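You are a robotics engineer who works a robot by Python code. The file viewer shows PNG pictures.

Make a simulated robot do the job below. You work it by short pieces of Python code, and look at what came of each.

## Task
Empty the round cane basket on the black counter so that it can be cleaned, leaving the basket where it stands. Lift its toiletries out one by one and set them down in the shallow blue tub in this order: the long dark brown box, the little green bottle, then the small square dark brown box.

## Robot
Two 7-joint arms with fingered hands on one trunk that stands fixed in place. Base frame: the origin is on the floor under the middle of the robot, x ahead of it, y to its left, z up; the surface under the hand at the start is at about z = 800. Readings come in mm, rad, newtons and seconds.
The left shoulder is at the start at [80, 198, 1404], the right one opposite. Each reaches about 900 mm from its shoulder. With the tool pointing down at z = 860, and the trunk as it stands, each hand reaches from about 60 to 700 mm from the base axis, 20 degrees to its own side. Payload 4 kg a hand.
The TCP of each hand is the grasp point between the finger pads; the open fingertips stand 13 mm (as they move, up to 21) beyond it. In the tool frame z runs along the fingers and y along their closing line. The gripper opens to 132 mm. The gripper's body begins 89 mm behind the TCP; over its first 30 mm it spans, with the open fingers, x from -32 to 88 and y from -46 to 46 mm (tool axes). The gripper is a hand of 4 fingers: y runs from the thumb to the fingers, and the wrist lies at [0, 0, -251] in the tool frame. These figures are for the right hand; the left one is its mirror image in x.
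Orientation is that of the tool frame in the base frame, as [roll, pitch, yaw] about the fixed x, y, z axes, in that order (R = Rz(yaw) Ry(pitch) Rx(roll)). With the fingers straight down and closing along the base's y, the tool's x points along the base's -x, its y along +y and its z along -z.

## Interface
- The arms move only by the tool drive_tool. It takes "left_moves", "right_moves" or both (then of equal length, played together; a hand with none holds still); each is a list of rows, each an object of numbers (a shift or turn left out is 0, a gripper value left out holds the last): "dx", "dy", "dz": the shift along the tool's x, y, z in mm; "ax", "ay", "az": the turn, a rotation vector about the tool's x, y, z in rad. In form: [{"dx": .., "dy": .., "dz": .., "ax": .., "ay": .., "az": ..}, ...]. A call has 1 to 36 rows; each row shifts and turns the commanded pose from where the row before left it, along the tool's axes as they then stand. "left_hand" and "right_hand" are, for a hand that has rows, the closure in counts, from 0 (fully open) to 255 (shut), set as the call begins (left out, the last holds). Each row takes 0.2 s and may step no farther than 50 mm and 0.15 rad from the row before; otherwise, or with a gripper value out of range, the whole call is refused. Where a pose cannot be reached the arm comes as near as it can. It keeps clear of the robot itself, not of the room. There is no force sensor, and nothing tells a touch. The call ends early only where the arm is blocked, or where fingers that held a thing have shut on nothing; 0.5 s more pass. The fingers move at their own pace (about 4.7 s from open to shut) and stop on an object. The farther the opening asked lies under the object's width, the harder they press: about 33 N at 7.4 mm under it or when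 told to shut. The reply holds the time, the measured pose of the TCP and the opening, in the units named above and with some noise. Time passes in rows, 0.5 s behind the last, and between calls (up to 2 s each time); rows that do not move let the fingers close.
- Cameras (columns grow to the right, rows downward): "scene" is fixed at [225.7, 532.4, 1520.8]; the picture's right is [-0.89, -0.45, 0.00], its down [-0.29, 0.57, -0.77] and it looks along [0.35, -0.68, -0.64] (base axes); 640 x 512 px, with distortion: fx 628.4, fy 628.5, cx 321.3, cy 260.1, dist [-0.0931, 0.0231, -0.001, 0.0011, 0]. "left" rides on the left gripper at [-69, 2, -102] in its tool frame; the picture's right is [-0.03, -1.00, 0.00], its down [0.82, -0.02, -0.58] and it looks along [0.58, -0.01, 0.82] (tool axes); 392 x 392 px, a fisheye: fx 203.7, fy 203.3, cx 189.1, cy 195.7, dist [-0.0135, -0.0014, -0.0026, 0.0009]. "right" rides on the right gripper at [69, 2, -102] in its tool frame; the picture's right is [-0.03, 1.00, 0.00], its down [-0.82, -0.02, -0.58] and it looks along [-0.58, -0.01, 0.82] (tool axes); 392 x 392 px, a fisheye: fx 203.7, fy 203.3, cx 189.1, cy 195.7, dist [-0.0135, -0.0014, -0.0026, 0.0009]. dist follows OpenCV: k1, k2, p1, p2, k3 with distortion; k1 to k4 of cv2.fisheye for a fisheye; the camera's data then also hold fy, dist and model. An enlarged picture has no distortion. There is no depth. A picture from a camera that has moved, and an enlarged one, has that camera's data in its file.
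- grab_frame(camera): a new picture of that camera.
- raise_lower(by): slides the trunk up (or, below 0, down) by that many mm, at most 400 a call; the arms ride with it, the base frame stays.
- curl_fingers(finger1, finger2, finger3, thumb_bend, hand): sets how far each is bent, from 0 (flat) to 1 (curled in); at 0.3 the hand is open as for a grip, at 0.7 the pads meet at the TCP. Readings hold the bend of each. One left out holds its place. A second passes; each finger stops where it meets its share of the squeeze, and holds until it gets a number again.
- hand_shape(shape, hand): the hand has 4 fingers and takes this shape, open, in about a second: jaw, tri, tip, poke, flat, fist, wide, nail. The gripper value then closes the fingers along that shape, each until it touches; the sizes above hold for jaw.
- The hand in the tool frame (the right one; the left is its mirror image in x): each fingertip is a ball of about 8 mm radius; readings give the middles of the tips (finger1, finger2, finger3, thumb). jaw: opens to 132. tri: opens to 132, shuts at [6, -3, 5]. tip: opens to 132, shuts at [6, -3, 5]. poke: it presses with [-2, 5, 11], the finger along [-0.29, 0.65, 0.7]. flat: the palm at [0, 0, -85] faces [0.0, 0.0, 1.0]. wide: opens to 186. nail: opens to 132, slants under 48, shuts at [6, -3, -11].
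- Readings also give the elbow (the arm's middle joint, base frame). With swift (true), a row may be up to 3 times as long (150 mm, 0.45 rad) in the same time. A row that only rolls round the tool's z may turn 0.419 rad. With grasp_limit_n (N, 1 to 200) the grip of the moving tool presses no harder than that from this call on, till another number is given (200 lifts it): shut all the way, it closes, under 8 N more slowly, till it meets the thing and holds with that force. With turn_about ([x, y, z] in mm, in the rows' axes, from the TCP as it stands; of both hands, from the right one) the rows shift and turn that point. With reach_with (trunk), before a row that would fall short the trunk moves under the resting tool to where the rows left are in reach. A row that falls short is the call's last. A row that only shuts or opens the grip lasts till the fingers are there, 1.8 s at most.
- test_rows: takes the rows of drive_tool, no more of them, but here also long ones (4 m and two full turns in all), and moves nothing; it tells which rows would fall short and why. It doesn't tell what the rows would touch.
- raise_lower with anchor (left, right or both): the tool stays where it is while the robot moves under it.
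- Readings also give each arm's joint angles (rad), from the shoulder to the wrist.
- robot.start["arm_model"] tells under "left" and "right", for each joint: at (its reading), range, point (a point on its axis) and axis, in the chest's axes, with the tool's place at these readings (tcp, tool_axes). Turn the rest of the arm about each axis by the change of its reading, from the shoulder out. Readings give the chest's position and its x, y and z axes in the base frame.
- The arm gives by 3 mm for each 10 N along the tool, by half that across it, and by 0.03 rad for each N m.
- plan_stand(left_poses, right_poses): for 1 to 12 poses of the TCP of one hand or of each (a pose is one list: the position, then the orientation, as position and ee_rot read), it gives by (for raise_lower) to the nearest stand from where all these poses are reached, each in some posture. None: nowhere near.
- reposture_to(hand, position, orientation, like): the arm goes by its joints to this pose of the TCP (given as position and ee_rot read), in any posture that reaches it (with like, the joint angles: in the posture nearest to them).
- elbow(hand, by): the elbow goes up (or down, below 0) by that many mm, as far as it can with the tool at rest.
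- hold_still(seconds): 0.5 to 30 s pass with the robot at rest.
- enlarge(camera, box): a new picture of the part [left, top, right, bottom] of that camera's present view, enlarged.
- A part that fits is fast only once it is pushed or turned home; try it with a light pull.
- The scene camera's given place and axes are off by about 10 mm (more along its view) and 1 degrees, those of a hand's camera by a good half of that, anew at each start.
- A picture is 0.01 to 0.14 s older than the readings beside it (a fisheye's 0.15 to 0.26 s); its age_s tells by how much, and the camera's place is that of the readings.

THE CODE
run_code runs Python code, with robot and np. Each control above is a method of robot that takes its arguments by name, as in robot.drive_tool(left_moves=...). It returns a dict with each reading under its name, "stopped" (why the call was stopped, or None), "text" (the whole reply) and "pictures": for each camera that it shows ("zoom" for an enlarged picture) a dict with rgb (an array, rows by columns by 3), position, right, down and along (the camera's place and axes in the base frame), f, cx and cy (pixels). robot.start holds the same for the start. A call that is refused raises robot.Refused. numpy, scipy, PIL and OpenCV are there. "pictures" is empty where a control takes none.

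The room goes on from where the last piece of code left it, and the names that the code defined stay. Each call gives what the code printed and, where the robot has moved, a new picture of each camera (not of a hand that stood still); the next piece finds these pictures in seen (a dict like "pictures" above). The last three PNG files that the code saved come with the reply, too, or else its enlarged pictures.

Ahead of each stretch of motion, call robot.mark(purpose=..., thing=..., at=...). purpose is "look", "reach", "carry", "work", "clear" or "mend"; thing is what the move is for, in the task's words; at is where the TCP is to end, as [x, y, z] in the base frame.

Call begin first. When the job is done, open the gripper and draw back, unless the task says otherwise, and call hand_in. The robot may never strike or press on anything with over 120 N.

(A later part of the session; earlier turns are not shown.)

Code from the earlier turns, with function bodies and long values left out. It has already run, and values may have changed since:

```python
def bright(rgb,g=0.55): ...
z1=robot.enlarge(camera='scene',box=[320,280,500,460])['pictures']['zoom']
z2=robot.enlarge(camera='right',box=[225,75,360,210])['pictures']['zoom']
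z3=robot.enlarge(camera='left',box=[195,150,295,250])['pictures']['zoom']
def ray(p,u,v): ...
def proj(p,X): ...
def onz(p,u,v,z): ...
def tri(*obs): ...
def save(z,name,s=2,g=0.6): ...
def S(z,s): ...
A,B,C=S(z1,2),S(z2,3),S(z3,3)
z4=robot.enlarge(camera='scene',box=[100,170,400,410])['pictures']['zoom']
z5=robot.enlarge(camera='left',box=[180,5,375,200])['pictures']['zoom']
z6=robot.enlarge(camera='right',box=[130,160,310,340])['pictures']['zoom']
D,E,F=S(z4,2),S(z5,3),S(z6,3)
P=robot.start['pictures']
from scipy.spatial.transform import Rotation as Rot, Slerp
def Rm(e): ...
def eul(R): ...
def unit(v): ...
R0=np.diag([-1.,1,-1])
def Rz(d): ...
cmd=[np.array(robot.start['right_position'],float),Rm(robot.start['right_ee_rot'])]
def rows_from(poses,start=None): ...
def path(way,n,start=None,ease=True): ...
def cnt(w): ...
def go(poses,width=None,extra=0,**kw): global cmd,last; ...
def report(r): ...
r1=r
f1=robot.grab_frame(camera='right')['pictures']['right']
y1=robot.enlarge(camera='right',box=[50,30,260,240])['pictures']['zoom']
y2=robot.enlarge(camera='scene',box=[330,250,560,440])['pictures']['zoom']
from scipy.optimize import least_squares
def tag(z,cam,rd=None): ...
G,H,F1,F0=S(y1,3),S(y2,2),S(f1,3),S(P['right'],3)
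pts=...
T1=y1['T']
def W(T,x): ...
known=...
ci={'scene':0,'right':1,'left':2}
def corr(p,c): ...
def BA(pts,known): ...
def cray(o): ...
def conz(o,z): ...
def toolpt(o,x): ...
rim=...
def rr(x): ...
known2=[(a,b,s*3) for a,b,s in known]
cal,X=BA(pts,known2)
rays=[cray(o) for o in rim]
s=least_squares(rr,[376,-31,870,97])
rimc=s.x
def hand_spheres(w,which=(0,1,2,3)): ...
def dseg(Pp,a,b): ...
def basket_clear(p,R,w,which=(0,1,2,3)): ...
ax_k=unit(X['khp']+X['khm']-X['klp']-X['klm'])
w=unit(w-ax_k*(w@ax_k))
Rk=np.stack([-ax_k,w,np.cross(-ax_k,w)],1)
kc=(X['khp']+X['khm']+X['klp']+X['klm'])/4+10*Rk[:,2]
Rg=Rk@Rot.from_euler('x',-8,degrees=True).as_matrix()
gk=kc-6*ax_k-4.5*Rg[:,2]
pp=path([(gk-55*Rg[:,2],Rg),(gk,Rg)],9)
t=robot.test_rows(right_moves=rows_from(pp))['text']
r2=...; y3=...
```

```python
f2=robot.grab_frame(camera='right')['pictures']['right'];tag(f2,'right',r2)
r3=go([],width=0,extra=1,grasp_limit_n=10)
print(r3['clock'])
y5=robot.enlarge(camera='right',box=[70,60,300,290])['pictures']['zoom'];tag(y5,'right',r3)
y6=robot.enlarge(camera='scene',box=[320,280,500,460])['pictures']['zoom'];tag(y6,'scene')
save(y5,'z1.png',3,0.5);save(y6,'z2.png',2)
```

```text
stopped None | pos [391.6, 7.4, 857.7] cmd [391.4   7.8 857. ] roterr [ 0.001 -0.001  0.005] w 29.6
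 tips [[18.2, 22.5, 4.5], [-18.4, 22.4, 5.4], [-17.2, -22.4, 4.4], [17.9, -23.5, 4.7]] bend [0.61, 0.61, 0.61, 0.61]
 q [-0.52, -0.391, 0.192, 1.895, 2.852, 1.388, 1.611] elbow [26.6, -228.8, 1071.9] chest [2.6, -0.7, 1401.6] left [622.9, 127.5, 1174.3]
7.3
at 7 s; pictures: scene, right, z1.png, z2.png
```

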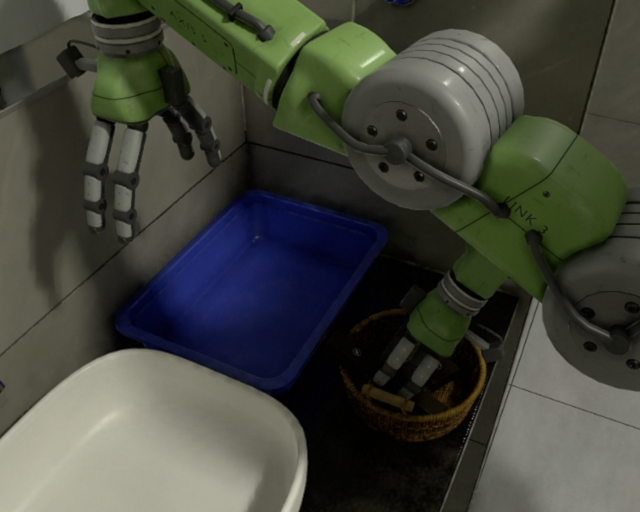

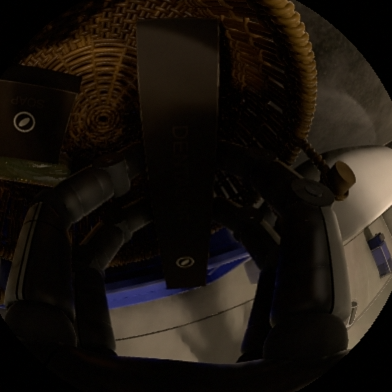

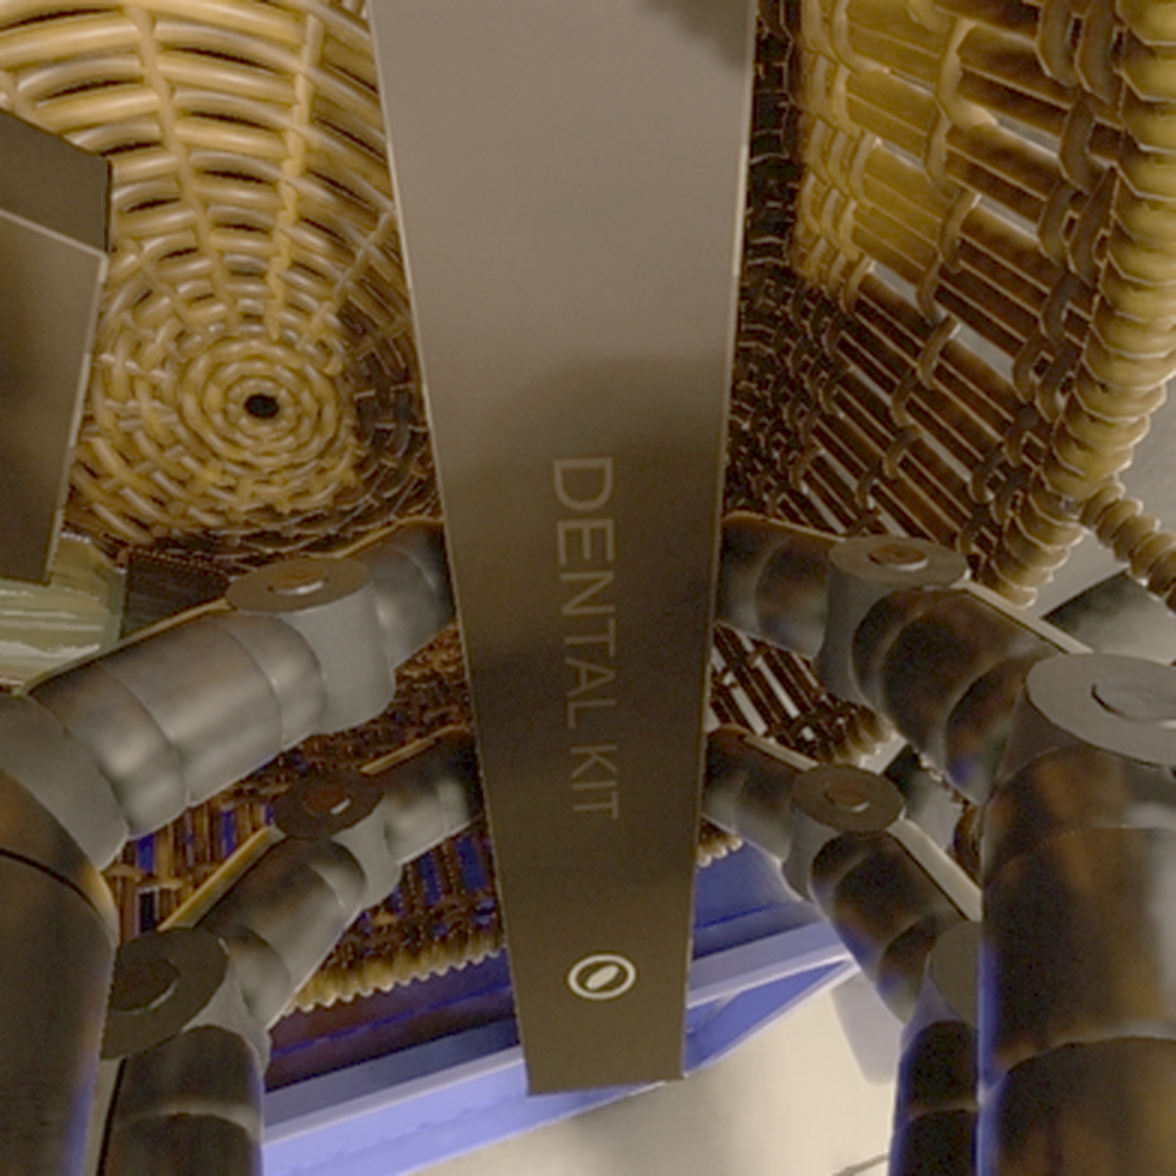

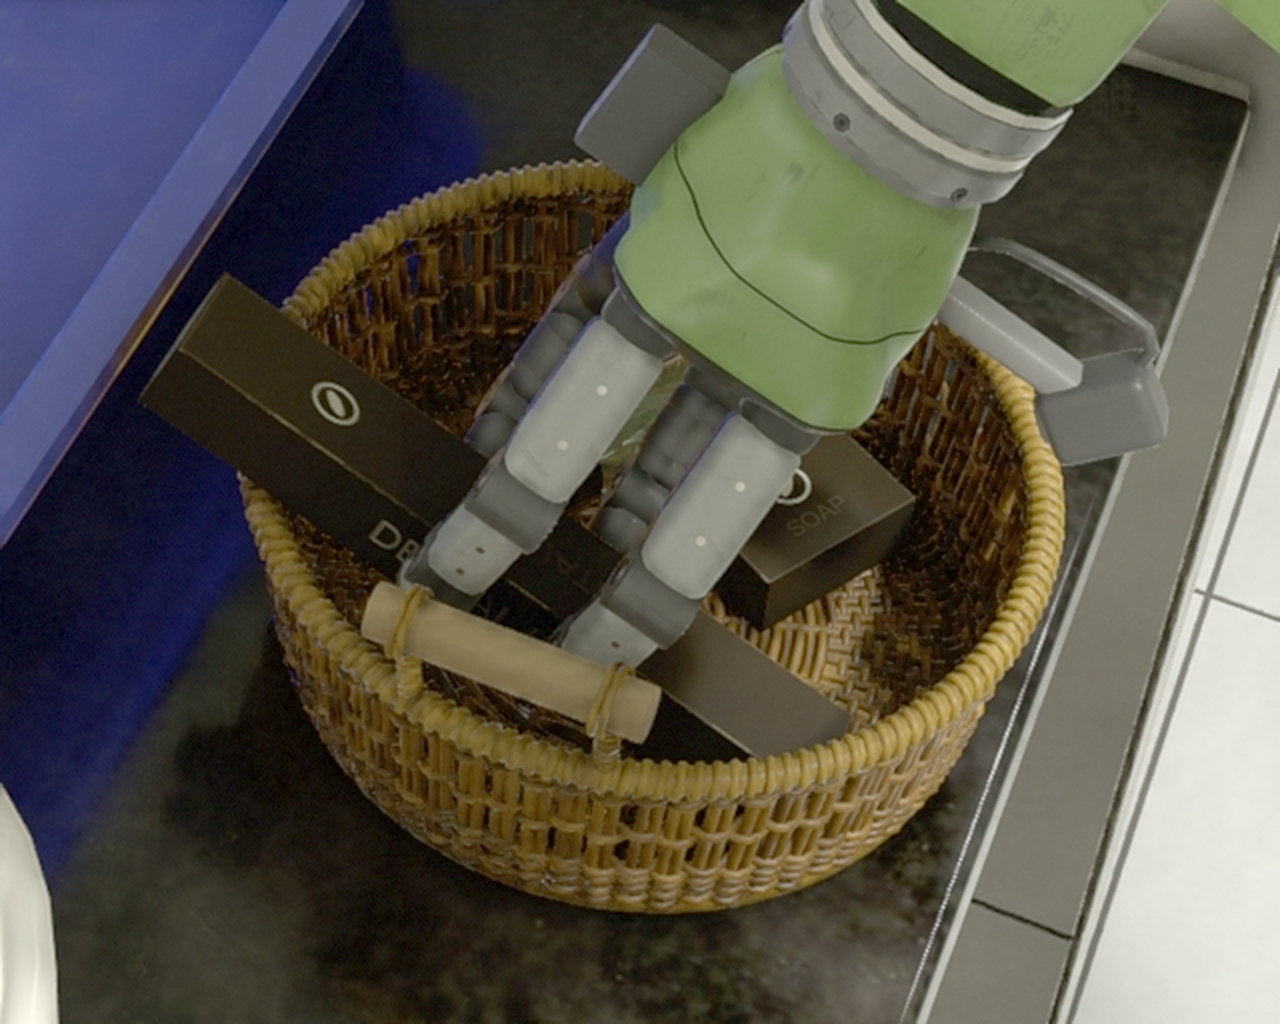

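```python
Y3,Y5,Y6=S(y3,3),S(y5,3),S(y6,2)
pts['bc'].append(Y3(253,402)); pts['s2'].append(Y3(92,247)); pts['s1'].append(Y3(37,581)); pts['kitlogo'].append(Y3(608,977)); pts['khp'].append(Y3(690,1079)); pts['khm'].append(Y3(535,1096))
pts['D']=[A(661,630),G(834,691),Y3(617,462)]
cal,X=BA(pts,known2)
for k,v in X.items(): print(k,v.round(1))
def ctri(*obs): return tri(*[(corr(p,cal),u,v) for p,u,v in obs])
a,ea=ctri(Y6(178,347),Y5(682,1079)); b,eb=ctri(Y6(224,274),Y5(530,1092)); print(a,ea,b,eb)
T3=y5['T']
print('in tool',T3[1].T@(a-T3[0]),T3[1].T@(b-T3[0]),'before',T3[1].T@(X['khp']-T3[0]),T3[1].T@(X['khm']-T3[0]),T3[1].T@(X['klm']-T3[0]),T3[1].T@(X['klp']-T3[0]))
for zz in (800,803,806):
  print(zz,[(n,conz(o,zz).round()[:2]) for n,o in [('far',E(350,638)),('near',E(300,978)),('-y',E(530,810)),('far sc',D(500,478)),('-y sc',D(900,352)),('far right',F(550,512)),('-y right',F(298,420))]])
print('counter corner',ctri(A(1248,102),F0(412,242)))
for zz in (796,800,804): print(zz,conz(B(600,368),zz),conz(C(100,745),zz),conz(A(1050,610),zz),conz(G(800,163),zz))
def Rx(d): return Rot.from_euler('x',d,degrees=True).as_matrix()
def Ry(d): return Rot.from_euler('y',d,degrees=True).as_matrix()
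def mix(Ra,Rb,t): return Ra@Rot.from_rotvec(t*Rot.from_matrix(Ra.T@Rb).as_rotvec()).as_matrix()
Rp=R0@Rx(-5)
pp=path([(gk+[0,-8,45],mix(Rg,Rp,.2)),([440,-40,942],mix(Rg,Rp,.7)),([645,-160,942],Rp)],18)
print(robot.test_rows(right_moves=rows_from(pp))['text'])
```

```text
cam [[-3.327 -2.215 -3.195 -0.001  0.005  0.007]
 [ 2.146 -1.125  9.427  0.008 -0.005 -0.011]
 [ 4.959  5.76   2.891  0.001 -0.006  0.004]]
res [0.3 0.7 0.6 0.5 0.8 1.5 1.3 0.8 0.9 0.5 2.3 1.5 1.5 1.  0.3 0.8 0.5 0.3
 1.1 1.7 0.6 0.7 0.4 0.6 1.2 0.6 0.4 0.9 1.7 0.1 0.3 1.  1.3 0.  0.  0.5
 1.5 0.8 1.8 0.4 0.2 0.2 0.3 0.3 1.1 1.6 0.4 0.2 0.7 0.5 0.9 6.3 1.9 0.7
 3.1 1.8 2.2 0.4 0.5 0.7 0.9 0.6 1.2]
soaplogo [344.9 -73.4 824.8]
s1 [380.9 -65.8 824.6]
s2 [338.4 -41.2 824.4]
s3 [313.7 -83.4 825.1]
s4 [ 356.8 -108.2  824.4]
kitlogo [442.    4.9 885.2]
khp [476.2  21.7 904.1]
khm [479.5 -12.1 897. ]
khpl [484.2  26.  886.1]
klm [309.6 -11.7 822.9]
klp [307.5  22.4 828.2]
hp+ [405.   63.7 894.7]
hp- [340.3  62.6 894.7]
hm- [ 340.3 -129.7  894.5]
bc [371.  -34.3 804.1]
D [351.6   6.8 850.9]
[475.1  19.1 904.2] [0.0, 0.0] [478.4 -13.6 896.7] [0.3, 0.3]
in tool [-95.122  14.272  -4.427] [-95.225 -19.301  -7.477] before [-96.07   16.565  -3.022] [-96.391 -17.889  -6.841] [ 89.038 -17.91   -7.517] [88.882 16.209 -1.674]
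800 [('far', array([758., -79.])), ('near', array([ 534., -115.])), ('-y', array([ 666., -250.])), ('far sc', array([ 753., -105.])), ('-y sc', array([ 643., -250.])), ('far right', array([754., -96.])), ('-y right', array([ 670., -246.]))]
803 [('far', array([758., -77.])), ('near', array([ 535., -113.])), ('-y', array([ 666., -248.])), ('far sc', array([ 751., -102.])), ('-y sc', array([ 641., -247.])), ('far right', array([750., -97.])), ('-y right', array([ 667., -246.]))]
806 [('far', array([757., -76.])), ('near', array([ 536., -112.])), ('-y', array([ 666., -246.])), ('far sc', array([ 749., -100.])), ('-y sc', array([ 640., -244.])), ('far right', array([746., -98.])), ('-y right', array([ 664., -245.]))]
counter corner (array([ 271.6, -298.6,  800.4]), [0.5, 0.5])
796 [271.209  32.705 796.   ] [269.01   69.279 796.   ] [274.85  -88.422 796.   ] [273.94    6.233 796.   ]
800 [271.127  30.09  800.   ] [272.481  69.74  800.   ] [274.594 -85.    800.   ] [273.418   5.653 800.   ]
804 [271.046  27.475 804.   ] [275.952  70.201 804.   ] [274.337 -81.578 804.   ] [272.896   5.072 804.   ]
every row is in reach
right fingertips at the last pose, as now bent (base frame): [[627.0, -136.0, 940.0], [663.0, -136.0, 940.0], [663.0, -181.0, 936.0], [627.0, -181.0, 936.0]]
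at 7 s; pictures: scene
```

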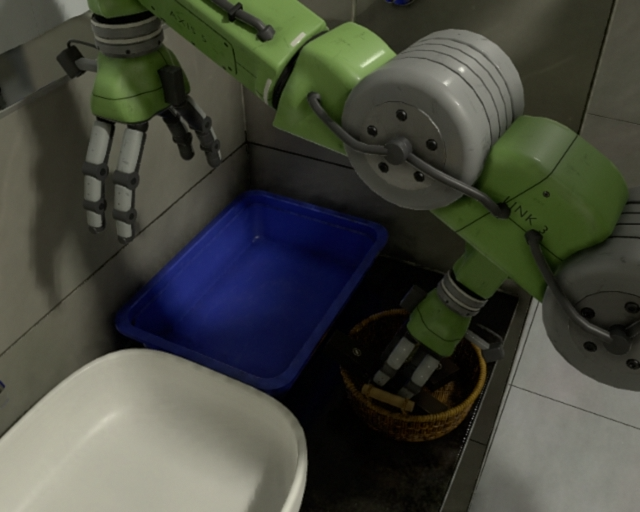

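```python
pp=path([(gk+[0,-8,45],mix(Rg,Rp,.2)),([440,-40,944],mix(Rg,Rp,.7)),([641,-160,944],Rp)],18)
box=np.array([[x,y,z] for x in np.linspace(-96,89,30) for y in (-19,16) for z in (-7,17)])
def pt_clear(Pp):
    rad=np.linalg.norm(Pp[:,:2]-rimc[:2],axis=1)
    return round(min((np.hypot(rad-rimc[3],Pp[:,2]-rimc[2])-4.7).min(),(dseg(Pp,X['hp-'],X['hp+'])-7.5).min(),(dseg(Pp,X['hm-'],X['hm-']+[65,0,0])-7.5).min()),1)
print([(pt_clear(p+box@R.T),round((p+box@R.T)[:,2].min())) for p,R in pp])
robot.mark(purpose='carry',thing='the long dark brown box',at=[641,-160,819])
r4=go(pp)
y7=robot.enlarge(camera='right',box=[50,10,340,300])['pictures']['zoom'];tag(y7,'right',r4)
y8=robot.enlarge(camera='scene',box=[200,130,400,290])['pictures']['zoom'];tag(y8,'scene')
y9=robot.enlarge(camera='left',box=[270,40,390,160])['pictures']['zoom'];tag(y9,'left',r4)
save(y7,'z1.png',3,0.5);save(y8,'z2.png',2);save(y9,'z3.png',3)
```

```text
[(np.float64(1.7), 809), (np.float64(11.7), 823), (np.float64(8.2), 839), (np.float64(11.9), 857), (np.float64(30.4), 879), (np.float64(53.9), 902), (np.float64(56.1), 913), (np.float64(53.3), 916), (np.float64(41.7), 918), (np.float64(32.6), 920), (np.float64(38.2), 922), (np.float64(55.3), 923), (np.float64(65.7), 924), (np.float64(79.4), 925), (np.float64(94.0), 925), (np.float64(107.1), 925), (np.float64(117.5), 925), (np.float64(124.3), 925)]
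stopped None | pos [641.4, -160.3, 943.5] cmd [ 641. -160.  944.] roterr [-0.006  0.001  0.006] w 29.6
 tips [[18.2, 22.5, 4.5], [-18.4, 22.4, 5.4], [-17.2, -22.4, 4.4], [18.8, -22.1, 5.0]] bend [0.61, 0.61, 0.61, 0.61]
 q [-0.026, 0.63, 0.236, 0.866, 2.494, 2.142, 0.874] elbow [329.4, -192.0, 1181.6] chest [4.4, -0.4, 1400.1] left [623.1, 127.3, 1174.2]
at 11 s; pictures: scene, right, z1.png, z2.png, z3.png
```

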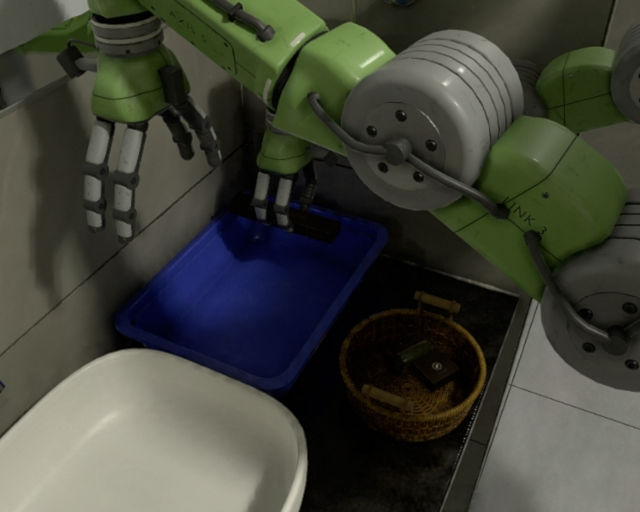

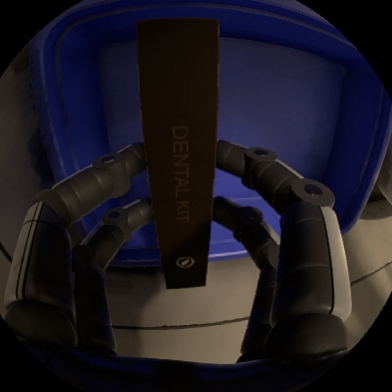

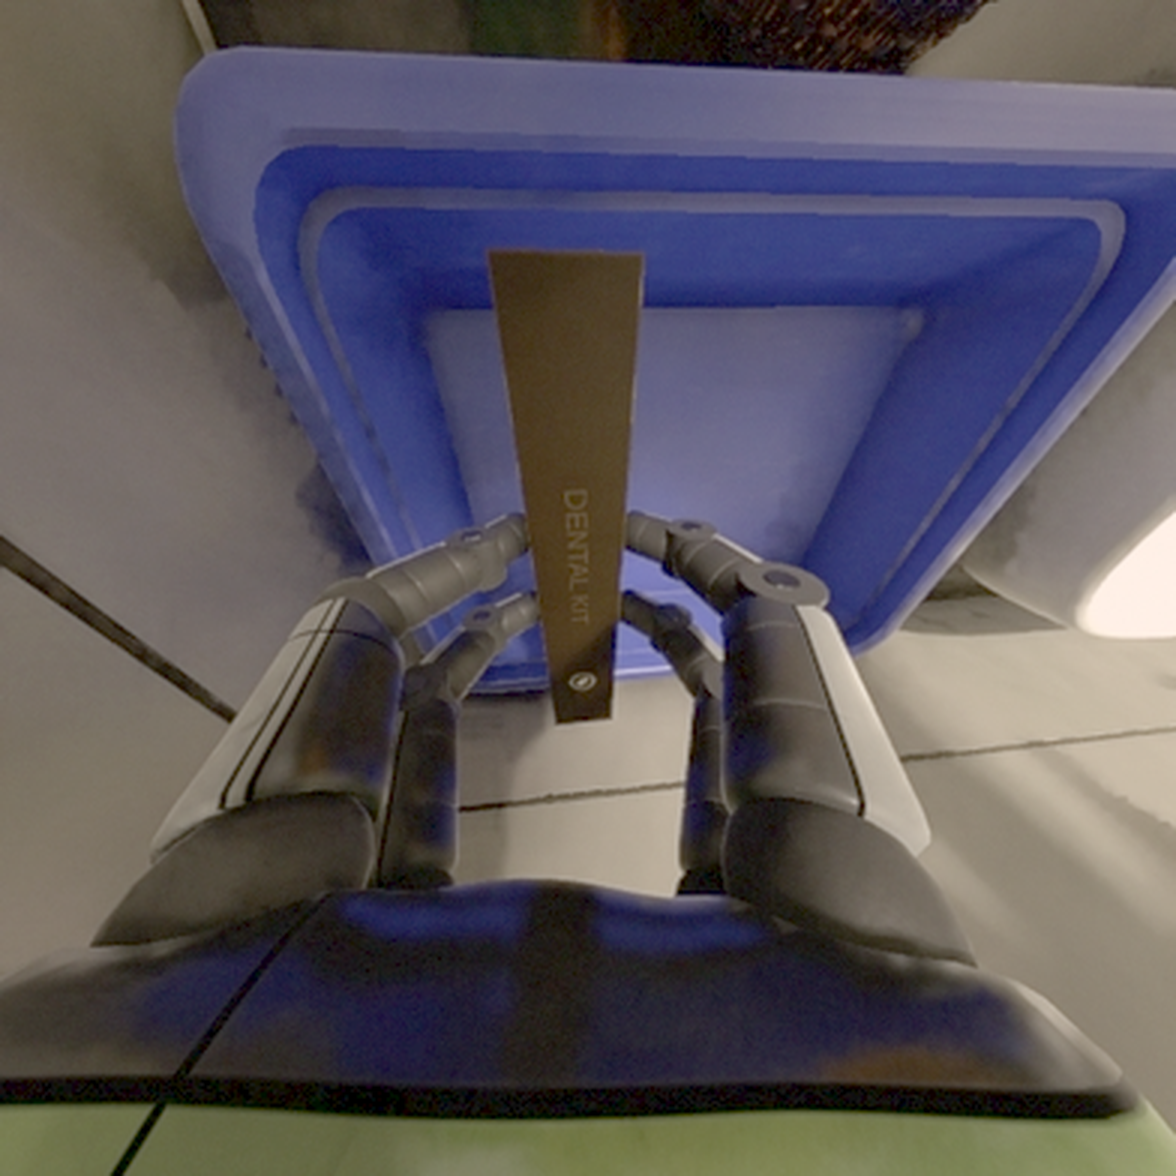

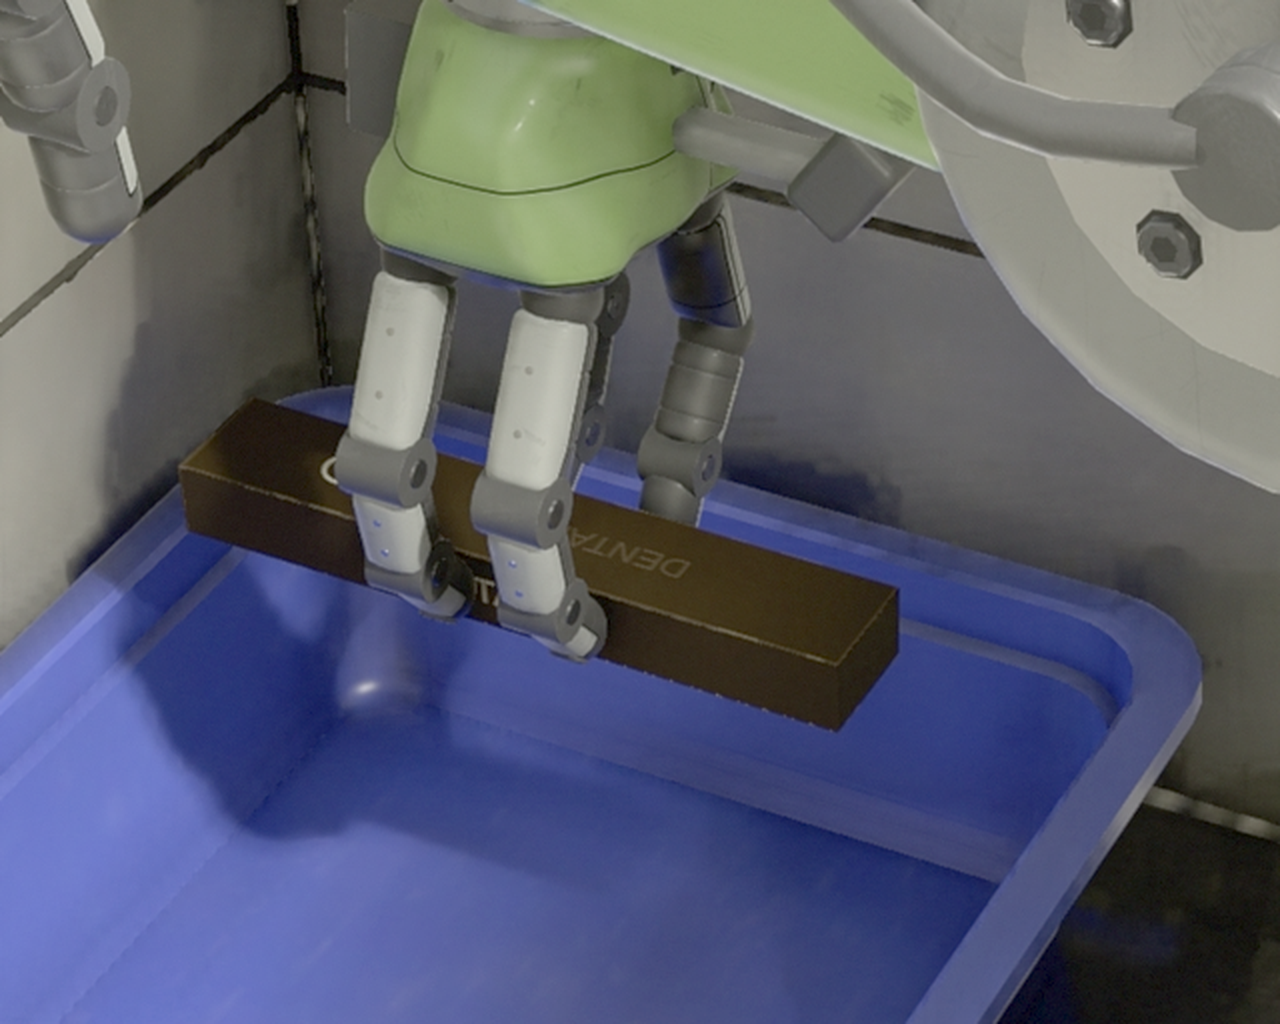

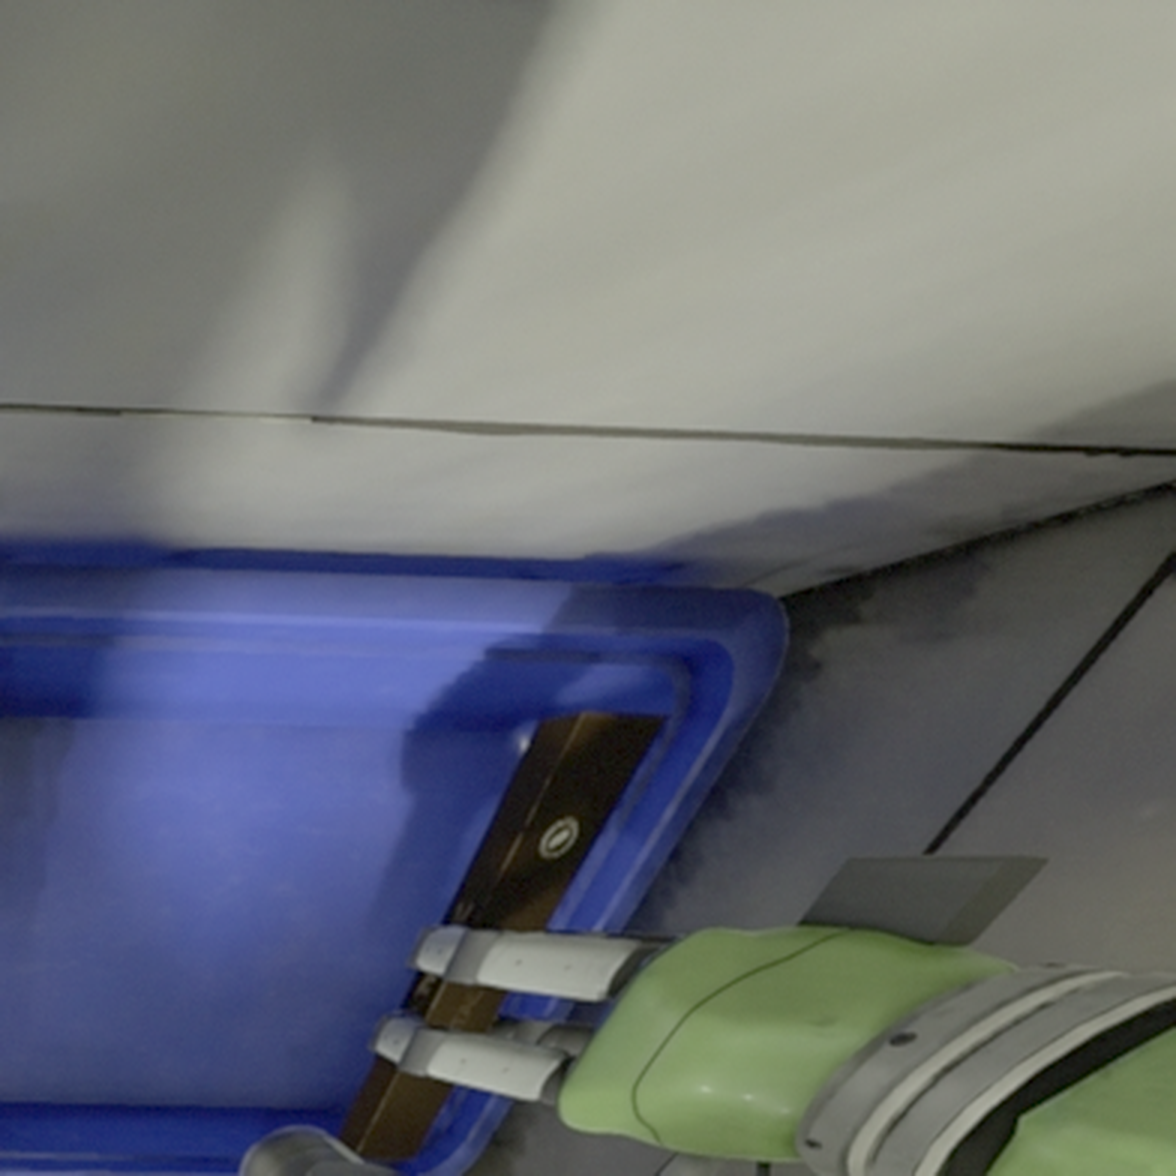

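```python
Y7,Y8,Y9=S(y7,3),S(y8,2),S(y9,3)
pts.update({'a_hp':[Y7(611,717),Y8(179,467),Y9(582,713)],'a_hm':[Y7(557,723),Y8(254,399),Y9(670,716)],'a_lp':[Y7(644,254),Y8(836,665)],'a_lm':[Y7(489,251),Y8(898,587)],'a_hpl':[Y8(188,529),Y9(541,716)],'a_logo':[Y7(582,681),Y9(559,837)],'a_D':[Y7(585,490),Y8(690,561)],'tile':[Y8(295,78),F(178,850)]})
cal,X=BA(pts,known2)
for k,v in X.items(): print(k,v.round(1))
a,d=cray(Y8(836,729)); print('lp low',a+d*(X['a_lp'][1]-a[1])/d[1]); a,d=cray(Y8(188,529)); print('hp low',a+d*(X['a_hp'][1]-a[1])/d[1])
for zz in (800,803,806):
  print(zz,[(n,conz(o,zz).round()[:2]) for n,o in [('far',E(350,638)),('near',E(300,978)),('-y',E(530,810)),('far sc',D(500,478)),('-y sc',D(900,352)),('near r',Y7(750,307)),('-y r',Y7(450,430)),('+y r',Y7(865,430))]])
u1=robot.enlarge(camera='scene',box=[365,315,470,399])['pictures']['zoom'];tag(u1,'scene')
u2=robot.enlarge(camera='left',box=[222,165,287,230])['pictures']['zoom'];tag(u2,'left',r4)
save(u1,'z1.png',2);save(u2,'z2.png',3)
```

```text
cam [[-0.191 -3.333 -5.681 -0.002  0.001  0.006]
 [ 2.349 -0.913  9.114  0.007 -0.004 -0.013]
 [ 5.684  2.487  7.86  -0.007 -0.005  0.002]]
res [0.4 0.7 0.9 0.6 1.  1.4 0.7 0.7 1.1 0.6 2.3 1.4 1.6 1.  0.3 0.9 0.5 0.2
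 1.1 2.3 0.8 0.6 0.4 0.7 1.2 0.5 0.2 1.  1.6 0.2 0.7 1.  1.5 0.2 0.2 0.8
 1.4 1.1 2.1 0.2 0.4 0.5 0.1 0.1 1.4 1.7 0.4 0.2 0.6 0.5 0.8 6.  2.  0.9
 2.9 1.9 2.3 0.3 0.6 0.5 0.7 0.6 1.1 0.8 0.8 0.4 0.4 0.8 0.8 0.1 0.1 0.9
 0.9 0.1 0.1 0.5 0.6 0.5 0.7 0.5 1.1]
soaplogo [344.8 -73.1 825.6]
s1 [380.7 -65.5 825.5]
s2 [338.3 -41.  825.2]
s3 [313.7 -83.2 825.9]
s4 [ 356.8 -107.7  825.4]
kitlogo [441.9   5.1 885.7]
khp [476.1  22.1 904.7]
khm [479.4 -11.6 897.7]
khpl [484.   26.4 886.9]
klm [309.4 -11.7 823.7]
klp [307.3  22.2 829.3]
hp+ [404.8  63.1 894.5]
hp- [339.8  62.6 895.5]
hm- [ 340.3 -129.5  895.3]
bc [370.7 -34.2 805.2]
D [351.4   6.8 851.5]
a_hp [ 738.2 -145.6  947.2]
a_hm [ 737.4 -178.9  948.5]
a_lp [ 551.5 -143.6  949. ]
a_lm [ 551.3 -177.   950. ]
a_hpl [ 740.  -147.6  925.8]
a_logo [ 699.5 -162.3  948. ]
a_D [ 599.3 -158.6  954.4]
tile [ 800.1 -302.4  964.5]
lp low [ 551.84  -143.59   929.489]
hp low [ 738.136 -145.593  927.998]
800 [('far', array([754., -77.])), ('near', array([ 532., -113.])), ('-y', array([ 663., -246.])), ('far sc', array([ 754., -104.])), ('-y sc', array([ 645., -250.])), ('near r', array([531., -39.])), ('-y r', array([ 594., -247.])), ('+y r', array([603.,  82.]))]
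803 [('far', array([753., -75.])), ('near', array([ 533., -112.])), ('-y', array([ 663., -244.])), ('far sc', array([ 752., -102.])), ('-y sc', array([ 643., -247.])), ('near r', array([532., -41.])), ('-y r', array([ 594., -246.])), ('+y r', array([603.,  79.]))]
806 [('far', array([753., -74.])), ('near', array([ 534., -110.])), ('-y', array([ 663., -242.])), ('far sc', array([750., -99.])), ('-y sc', array([ 641., -244.])), ('near r', array([532., -42.])), ('-y r', array([ 594., -245.])), ('+y r', array([602.,  76.]))]
at 11 s; pictures: z1.png, z2.png
```

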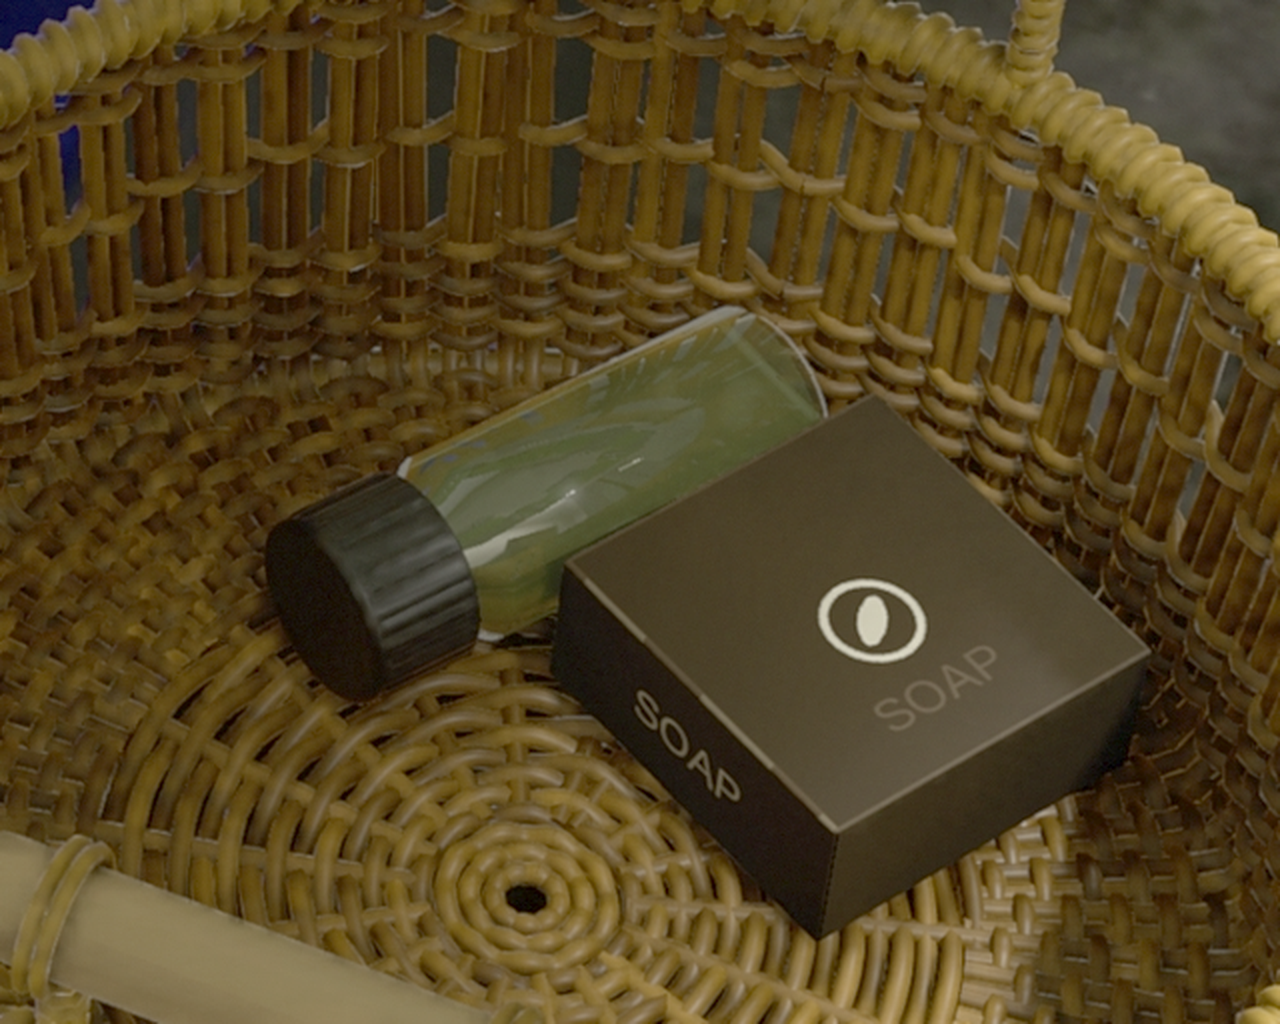

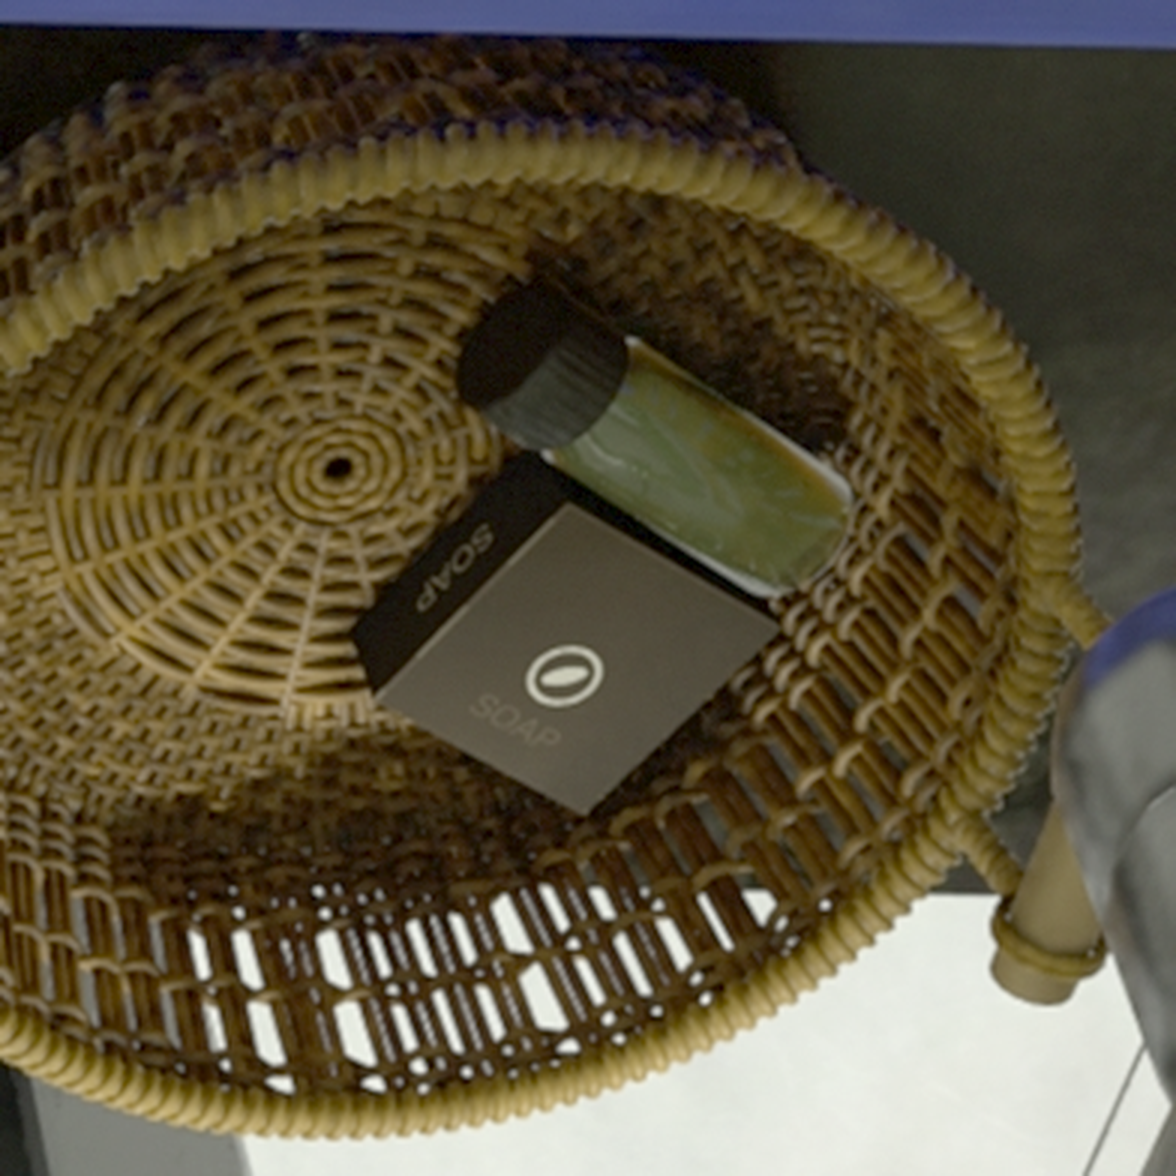

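```python
U1,U2=S(u1,2),S(u2,3)
pts['bc']=[o for o in pts['bc'] if o[0] is not z3]+[U1(526,899),U2(338,468)]
pts['D']=[G(834,691),Y3(617,462)]
pts['a_D']=[Y7(566,490),Y8(690,561)]
for k,a,b in [('s1',(567,563),(568,503)),('s2',(836,830),(373,701)),('s3',(1150,652),(584,815)),('s4',(873,394),(780,626)),('soaplogo',(872,620),(565,676))]:
    pts[k]=[o for o in pts[k] if o[0] is not z1 and o[0] is not z3]+[U1(*a),U2(*b)]
pts['s2b']=[U1(819,939),U2(349,637),G(623,548)]
pts['capend']=[U1(325,610),U2(510,345)]
cal,X=BA(pts,known2)
for k in ['s1','s2','s3','s4','s2b','bc','capend','hp+','hp-','hm-','a_hp','a_hm','a_lp','a_lm']: print(k,X[k].round(1))
rays=[cray(o) for o in rim]
s=least_squares(rr,[376,-31,870,97]); print(s.x); rimc=s.x
# bottle silhouette: tangent rays
tang=[U1(405,457),U1(560,385),U1(720,307),U1(500,641),U1(550,617),U2(640,338),U2(830,464),U2(550,463),U2(750,594),G(380,742),G(550,803),B(195,812),B(140,778)]
tcap=[U1(295,512),U1(380,474),U1(380,694),U1(465,652),U2(470,410),U2(525,446)]
tr=[cray(o) for o in tang]; tc=[cray(o) for o in tcap]
def rb(x):
    a=np.array([np.cos(x[2]),np.sin(x[2]),0]); c=np.array([x[0],-70,x[1]])
    f=lambda o,d: abs((o-c)@unit(np.cross(d,a)))
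    return [f(o,d)-x[3] for o,d in tr]+[f(o,d)-x[4] for o,d in tc]
s=least_squares(rb,[396,817,1.05,12,11]); print(s.x,s.fun.round(1)); bx=s.x
ab=np.array([np.cos(bx[2]),np.sin(bx[2]),0]); nb=np.array([ab[1],-ab[0],0]); cb=np.array([bx[0],-70,bx[1]])
def along_b(o):
    p,d=cray(o); t=np.linalg.lstsq(np.c_[ab,-d],p-cb,rcond=None)[0]; return round(t[0],1)
print('cap end',along_b(U1(325,610)),along_b(U2(510,345)),'cap/neck',along_b(U1(390,473)),along_b(U1(470,650)),along_b(U2(535,449)),'base',along_b(U1(735,305)),along_b(U2(765,598)),along_b(U2(845,478)))
for k in ['s1','s2','s3','s4','bc']: print(k,((X[k]-cb)@ab).round(1),((X[k]-cb)@nb).round(1))
print('rim centre',((np.r_[rimc[:2],0]-cb)@ab).round(1),((np.r_[rimc[:2],0]-cb)@nb).round(1))
am=robot.start['arm_model']['right']
def fk(q):
    p=np.array(am['tcp'],float);R=np.array(am['tool_axes']).T
    for i in range(6,-1,-1):
        Q=Rot.from_rotvec(unit(am['axis'][i])*(q[i]-am['at'][i])).as_matrix(); o=np.array(am['point'][i]); p=o+Q@(p-o);R=Q@R
    return p,R
lo,hi=np.array(am['range']).T
def ik(p,R,q0,cz):
    def f(q):
        a,Q=fk(q); return np.r_[a+[3,-0.5,cz]-p,300*Rot.from_matrix(Q.T@R).as_rotvec(),0.5*(q-q0)]
    s=least_squares(f,np.clip(q0,lo+.03,hi-.03),bounds=(lo+.02,hi-.02)); return s.x,np.linalg.norm(s.fun[:6])
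q0=np.array(r4['right_joint angles'])
for dz in (0,-60,-100,-125):
    print(dz)
    for p,R in [([641,-160,817],Rp),([410,-42,940],Rz(60)@R0@Rx(10)),([410,-42,822],Rz(60)@R0@Rx(10)),([358,-56,930],Rz(60)@R0),([358,-56,820],Rz(60)@R0),([620,-10,818],Rz(30)@R0),([680,-60,818],Rz(30)@R0)]:
        q,e=ik(np.array(p,float),R,q0,1400+dz); print('  ',p,q.round(2),round(e,1))
```

```text
cam [[-1.984 -2.705 -4.136 -0.001  0.003  0.006]
 [ 2.336 -0.689  9.117  0.006 -0.004 -0.013]
 [ 4.894  3.434  9.612 -0.004 -0.001  0.004]]
res [0.7 0.4 0.3 0.7 1.  0.8 0.9 0.6 0.5 2.5 1.6 0.4 0.6 1.5 1.3 0.5 0.3 0.8
 0.  0.2 0.2 0.6 0.3 0.9 0.9 0.4 0.1 1.2 1.4 0.4 0.5 1.1 1.2 0.3 0.3 0.6
 1.2 1.6 2.2 0.4 1.5 1.  0.  0.  1.  1.6 0.5 0.3 0.7 0.6 1.  0.2 2.  0.4
 0.5 0.3 0.3 0.2 0.6 0.5 0.7 0.8 1.3 0.2 0.2 0.2 0.2 0.8 0.8 0.2 0.2 0.4
 0.4 0.1 0.1 0.5 0.3 0.3 0.3 0.3 0.5 0.5 0.5 0.7 0.5 1. ]
s1 [380.8 -65.6 826. ]
s2 [338.5 -41.2 825.9]
s3 [313.9 -83.3 826.5]
s4 [ 356.6 -107.7  826.6]
s2b [338.2 -40.6 807. ]
bc [372.  -33.4 803.4]
capend [406.8 -52.7 817.5]
hp+ [405.2  62.6 894.6]
hp- [340.1  62.5 895.7]
hm- [ 340.6 -129.6  895.6]
a_hp [ 737.3 -145.7  948. ]
a_hm [ 736.4 -178.9  949.4]
a_lp [ 551.6 -143.8  949.3]
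a_lm [ 551.3 -177.2  950.2]
[372.945 -33.408 865.766  96.5  ]
[395.632 817.662   0.998  12.602  12.076] [-0.2 -0.4 -0.1 -0.1 -0.1  0.   0.3 -0.1  0.1 -0.5  0.4 -0.2  0.8  0.
 -0.2 -0.2 -0.2  0.3  0.3]
cap end 20.5 20.8 cap/neck 4.5 5.4 5.1 base -49.1 -50.4 -48.2
s1 -4.3 -14.8
s2 -6.8 -63.6
s3 -55.5 -61.5
s4 -52.9 -12.3
bc 17.9 -39.6
rim centre 18.4 -38.9
0
   [641, -160, 817] [-0.03  1.01 -0.21  0.38  2.84  1.38  1.17] 4.6
   [410, -42, 940] [-0.55 -0.34  0.77  1.54  2.08  2.4   0.11] 0.0
   [410, -42, 822] [-0.55 -0.16  0.31  1.52  2.36  1.94  0.43] 0.0
   [358, -56, 930] [-0.47 -0.5   0.86  1.56  2.16  2.5   0.01] 0.0
   [358, -56, 820] [-0.47 -0.26  0.33  1.61  2.44  2.07  0.29] 0.0
   [620, -10, 818] [-0.34  1.04 -0.21  0.33  2.76  1.34  1.  ] 10.9
   [680, -60, 818] [-0.23  1.06 -0.21  0.33  2.78  1.3   0.91] 42.1
-60
   [641, -160, 817] [-0.03  0.74  0.05  0.7   2.66  1.81  1.03] 0.0
   [410, -42, 940] [-0.55 -0.5   1.17  1.36  1.97  2.53 -0.  ] 0.0
   [410, -42, 822] [-0.55 -0.23  0.48  1.59  2.22  2.19  0.27] 0.0
   [358, -56, 930] [-0.47 -0.7   1.3   1.37  2.07  2.61 -0.07] 0.0
   [358, -56, 820] [-0.47 -0.36  0.55  1.65  2.28  2.33  0.13] 0.0
   [620, -10, 818] [-0.34  0.83  0.01  0.61  2.6   1.75  0.84] 0.0
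   [680, -60, 818] [-0.23  1.15 -0.21  0.33  2.72  1.45  0.85] 20.3
-100
   [641, -160, 817] [-0.03  0.68  0.15  0.8   2.57  2.    0.94] 0.0
   [410, -42, 940] [-0.55 -0.6   1.44  1.21  1.93  2.58 -0.05] 0.0
   [410, -42, 822] [-0.55 -0.3   0.66  1.57  2.12  2.34  0.16] 0.0
   [358, -56, 930] [-0.47 -0.82  1.58  1.24  2.03  2.65 -0.11] 0.0
   [358, -56, 820] [-0.47 -0.47  0.79  1.59  2.18  2.47  0.04] 0.0
   [620, -10, 818] [-0.34  0.74  0.13  0.73  2.51  1.95  0.75] 0.0
   [680, -60, 818] [-0.23  1.21 -0.21  0.33  2.68  1.56  0.81] 8.1
-125
   [641, -160, 817] [-0.03  0.65  0.21  0.84  2.51  2.11  0.89] 0.0
   [410, -42, 940] [-0.55 -0.65  1.6   1.11  1.9   2.61 -0.07] 0.0
   [410, -42, 822] [-0.55 -0.36  0.81  1.52  2.06  2.42  0.09] 0.0
   [358, -56, 930] [-0.47 -0.82  1.64  1.23  1.88  2.82 -0.27] 0.0
   [358, -56, 820] [-0.47 -0.55  0.97  1.52  2.13  2.53 -0.01] 0.0
   [620, -10, 818] [-0.33  0.71  0.2   0.77  2.45  2.06  0.69] 0.0
   [680, -60, 818] [-0.23  1.24 -0.21  0.33  2.65  1.63  0.79] 1.6
at 11 s; pictures: none, as the robot has not moved
```

```python
robot.mark(purpose='carry',thing='the long dark brown box',at=[641,-160,817])
r5=robot.raise_lower(by=-100); cmd[0]=cmd[0]+[0,0,-100]; report(r5)
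v1=robot.enlarge(camera='scene',box=[210,180,370,308])['pictures']['zoom'];tag(v1,'scene')
v2=robot.enlarge(camera='left',box=[270,40,390,160])['pictures']['zoom'];tag(v2,'left',r5)
v3=robot.grab_frame(camera='right')['pictures']['right'];tag(v3,'right',r5)
save(v1,'z1.png',2);save(v2,'z2.png',3);save(v3,'z3.png',3,.5)
```

```text
stopped None | pos [642.1, -159.9, 845.8] cmd [ 641. -160.  844.] roterr [-0.006 -0.001  0.006] w 29.6
 tips [[18.2, 22.5, 4.5], [-18.4, 22.4, 5.4], [-17.2, -22.4, 4.4], [18.8, -22.1, 5.0]] bend [0.61, 0.61, 0.61, 0.61]
 q [-0.028, 0.639, 0.216, 0.869, 2.501, 2.128, 0.883] elbow [331.6, -192.2, 1086.6] chest [3.6, -0.3, 1304.8] left [622.2, 127.9, 1074.7]
at 13 s; pictures: scene, right, left, z1.png, z2.png, z3.png
```

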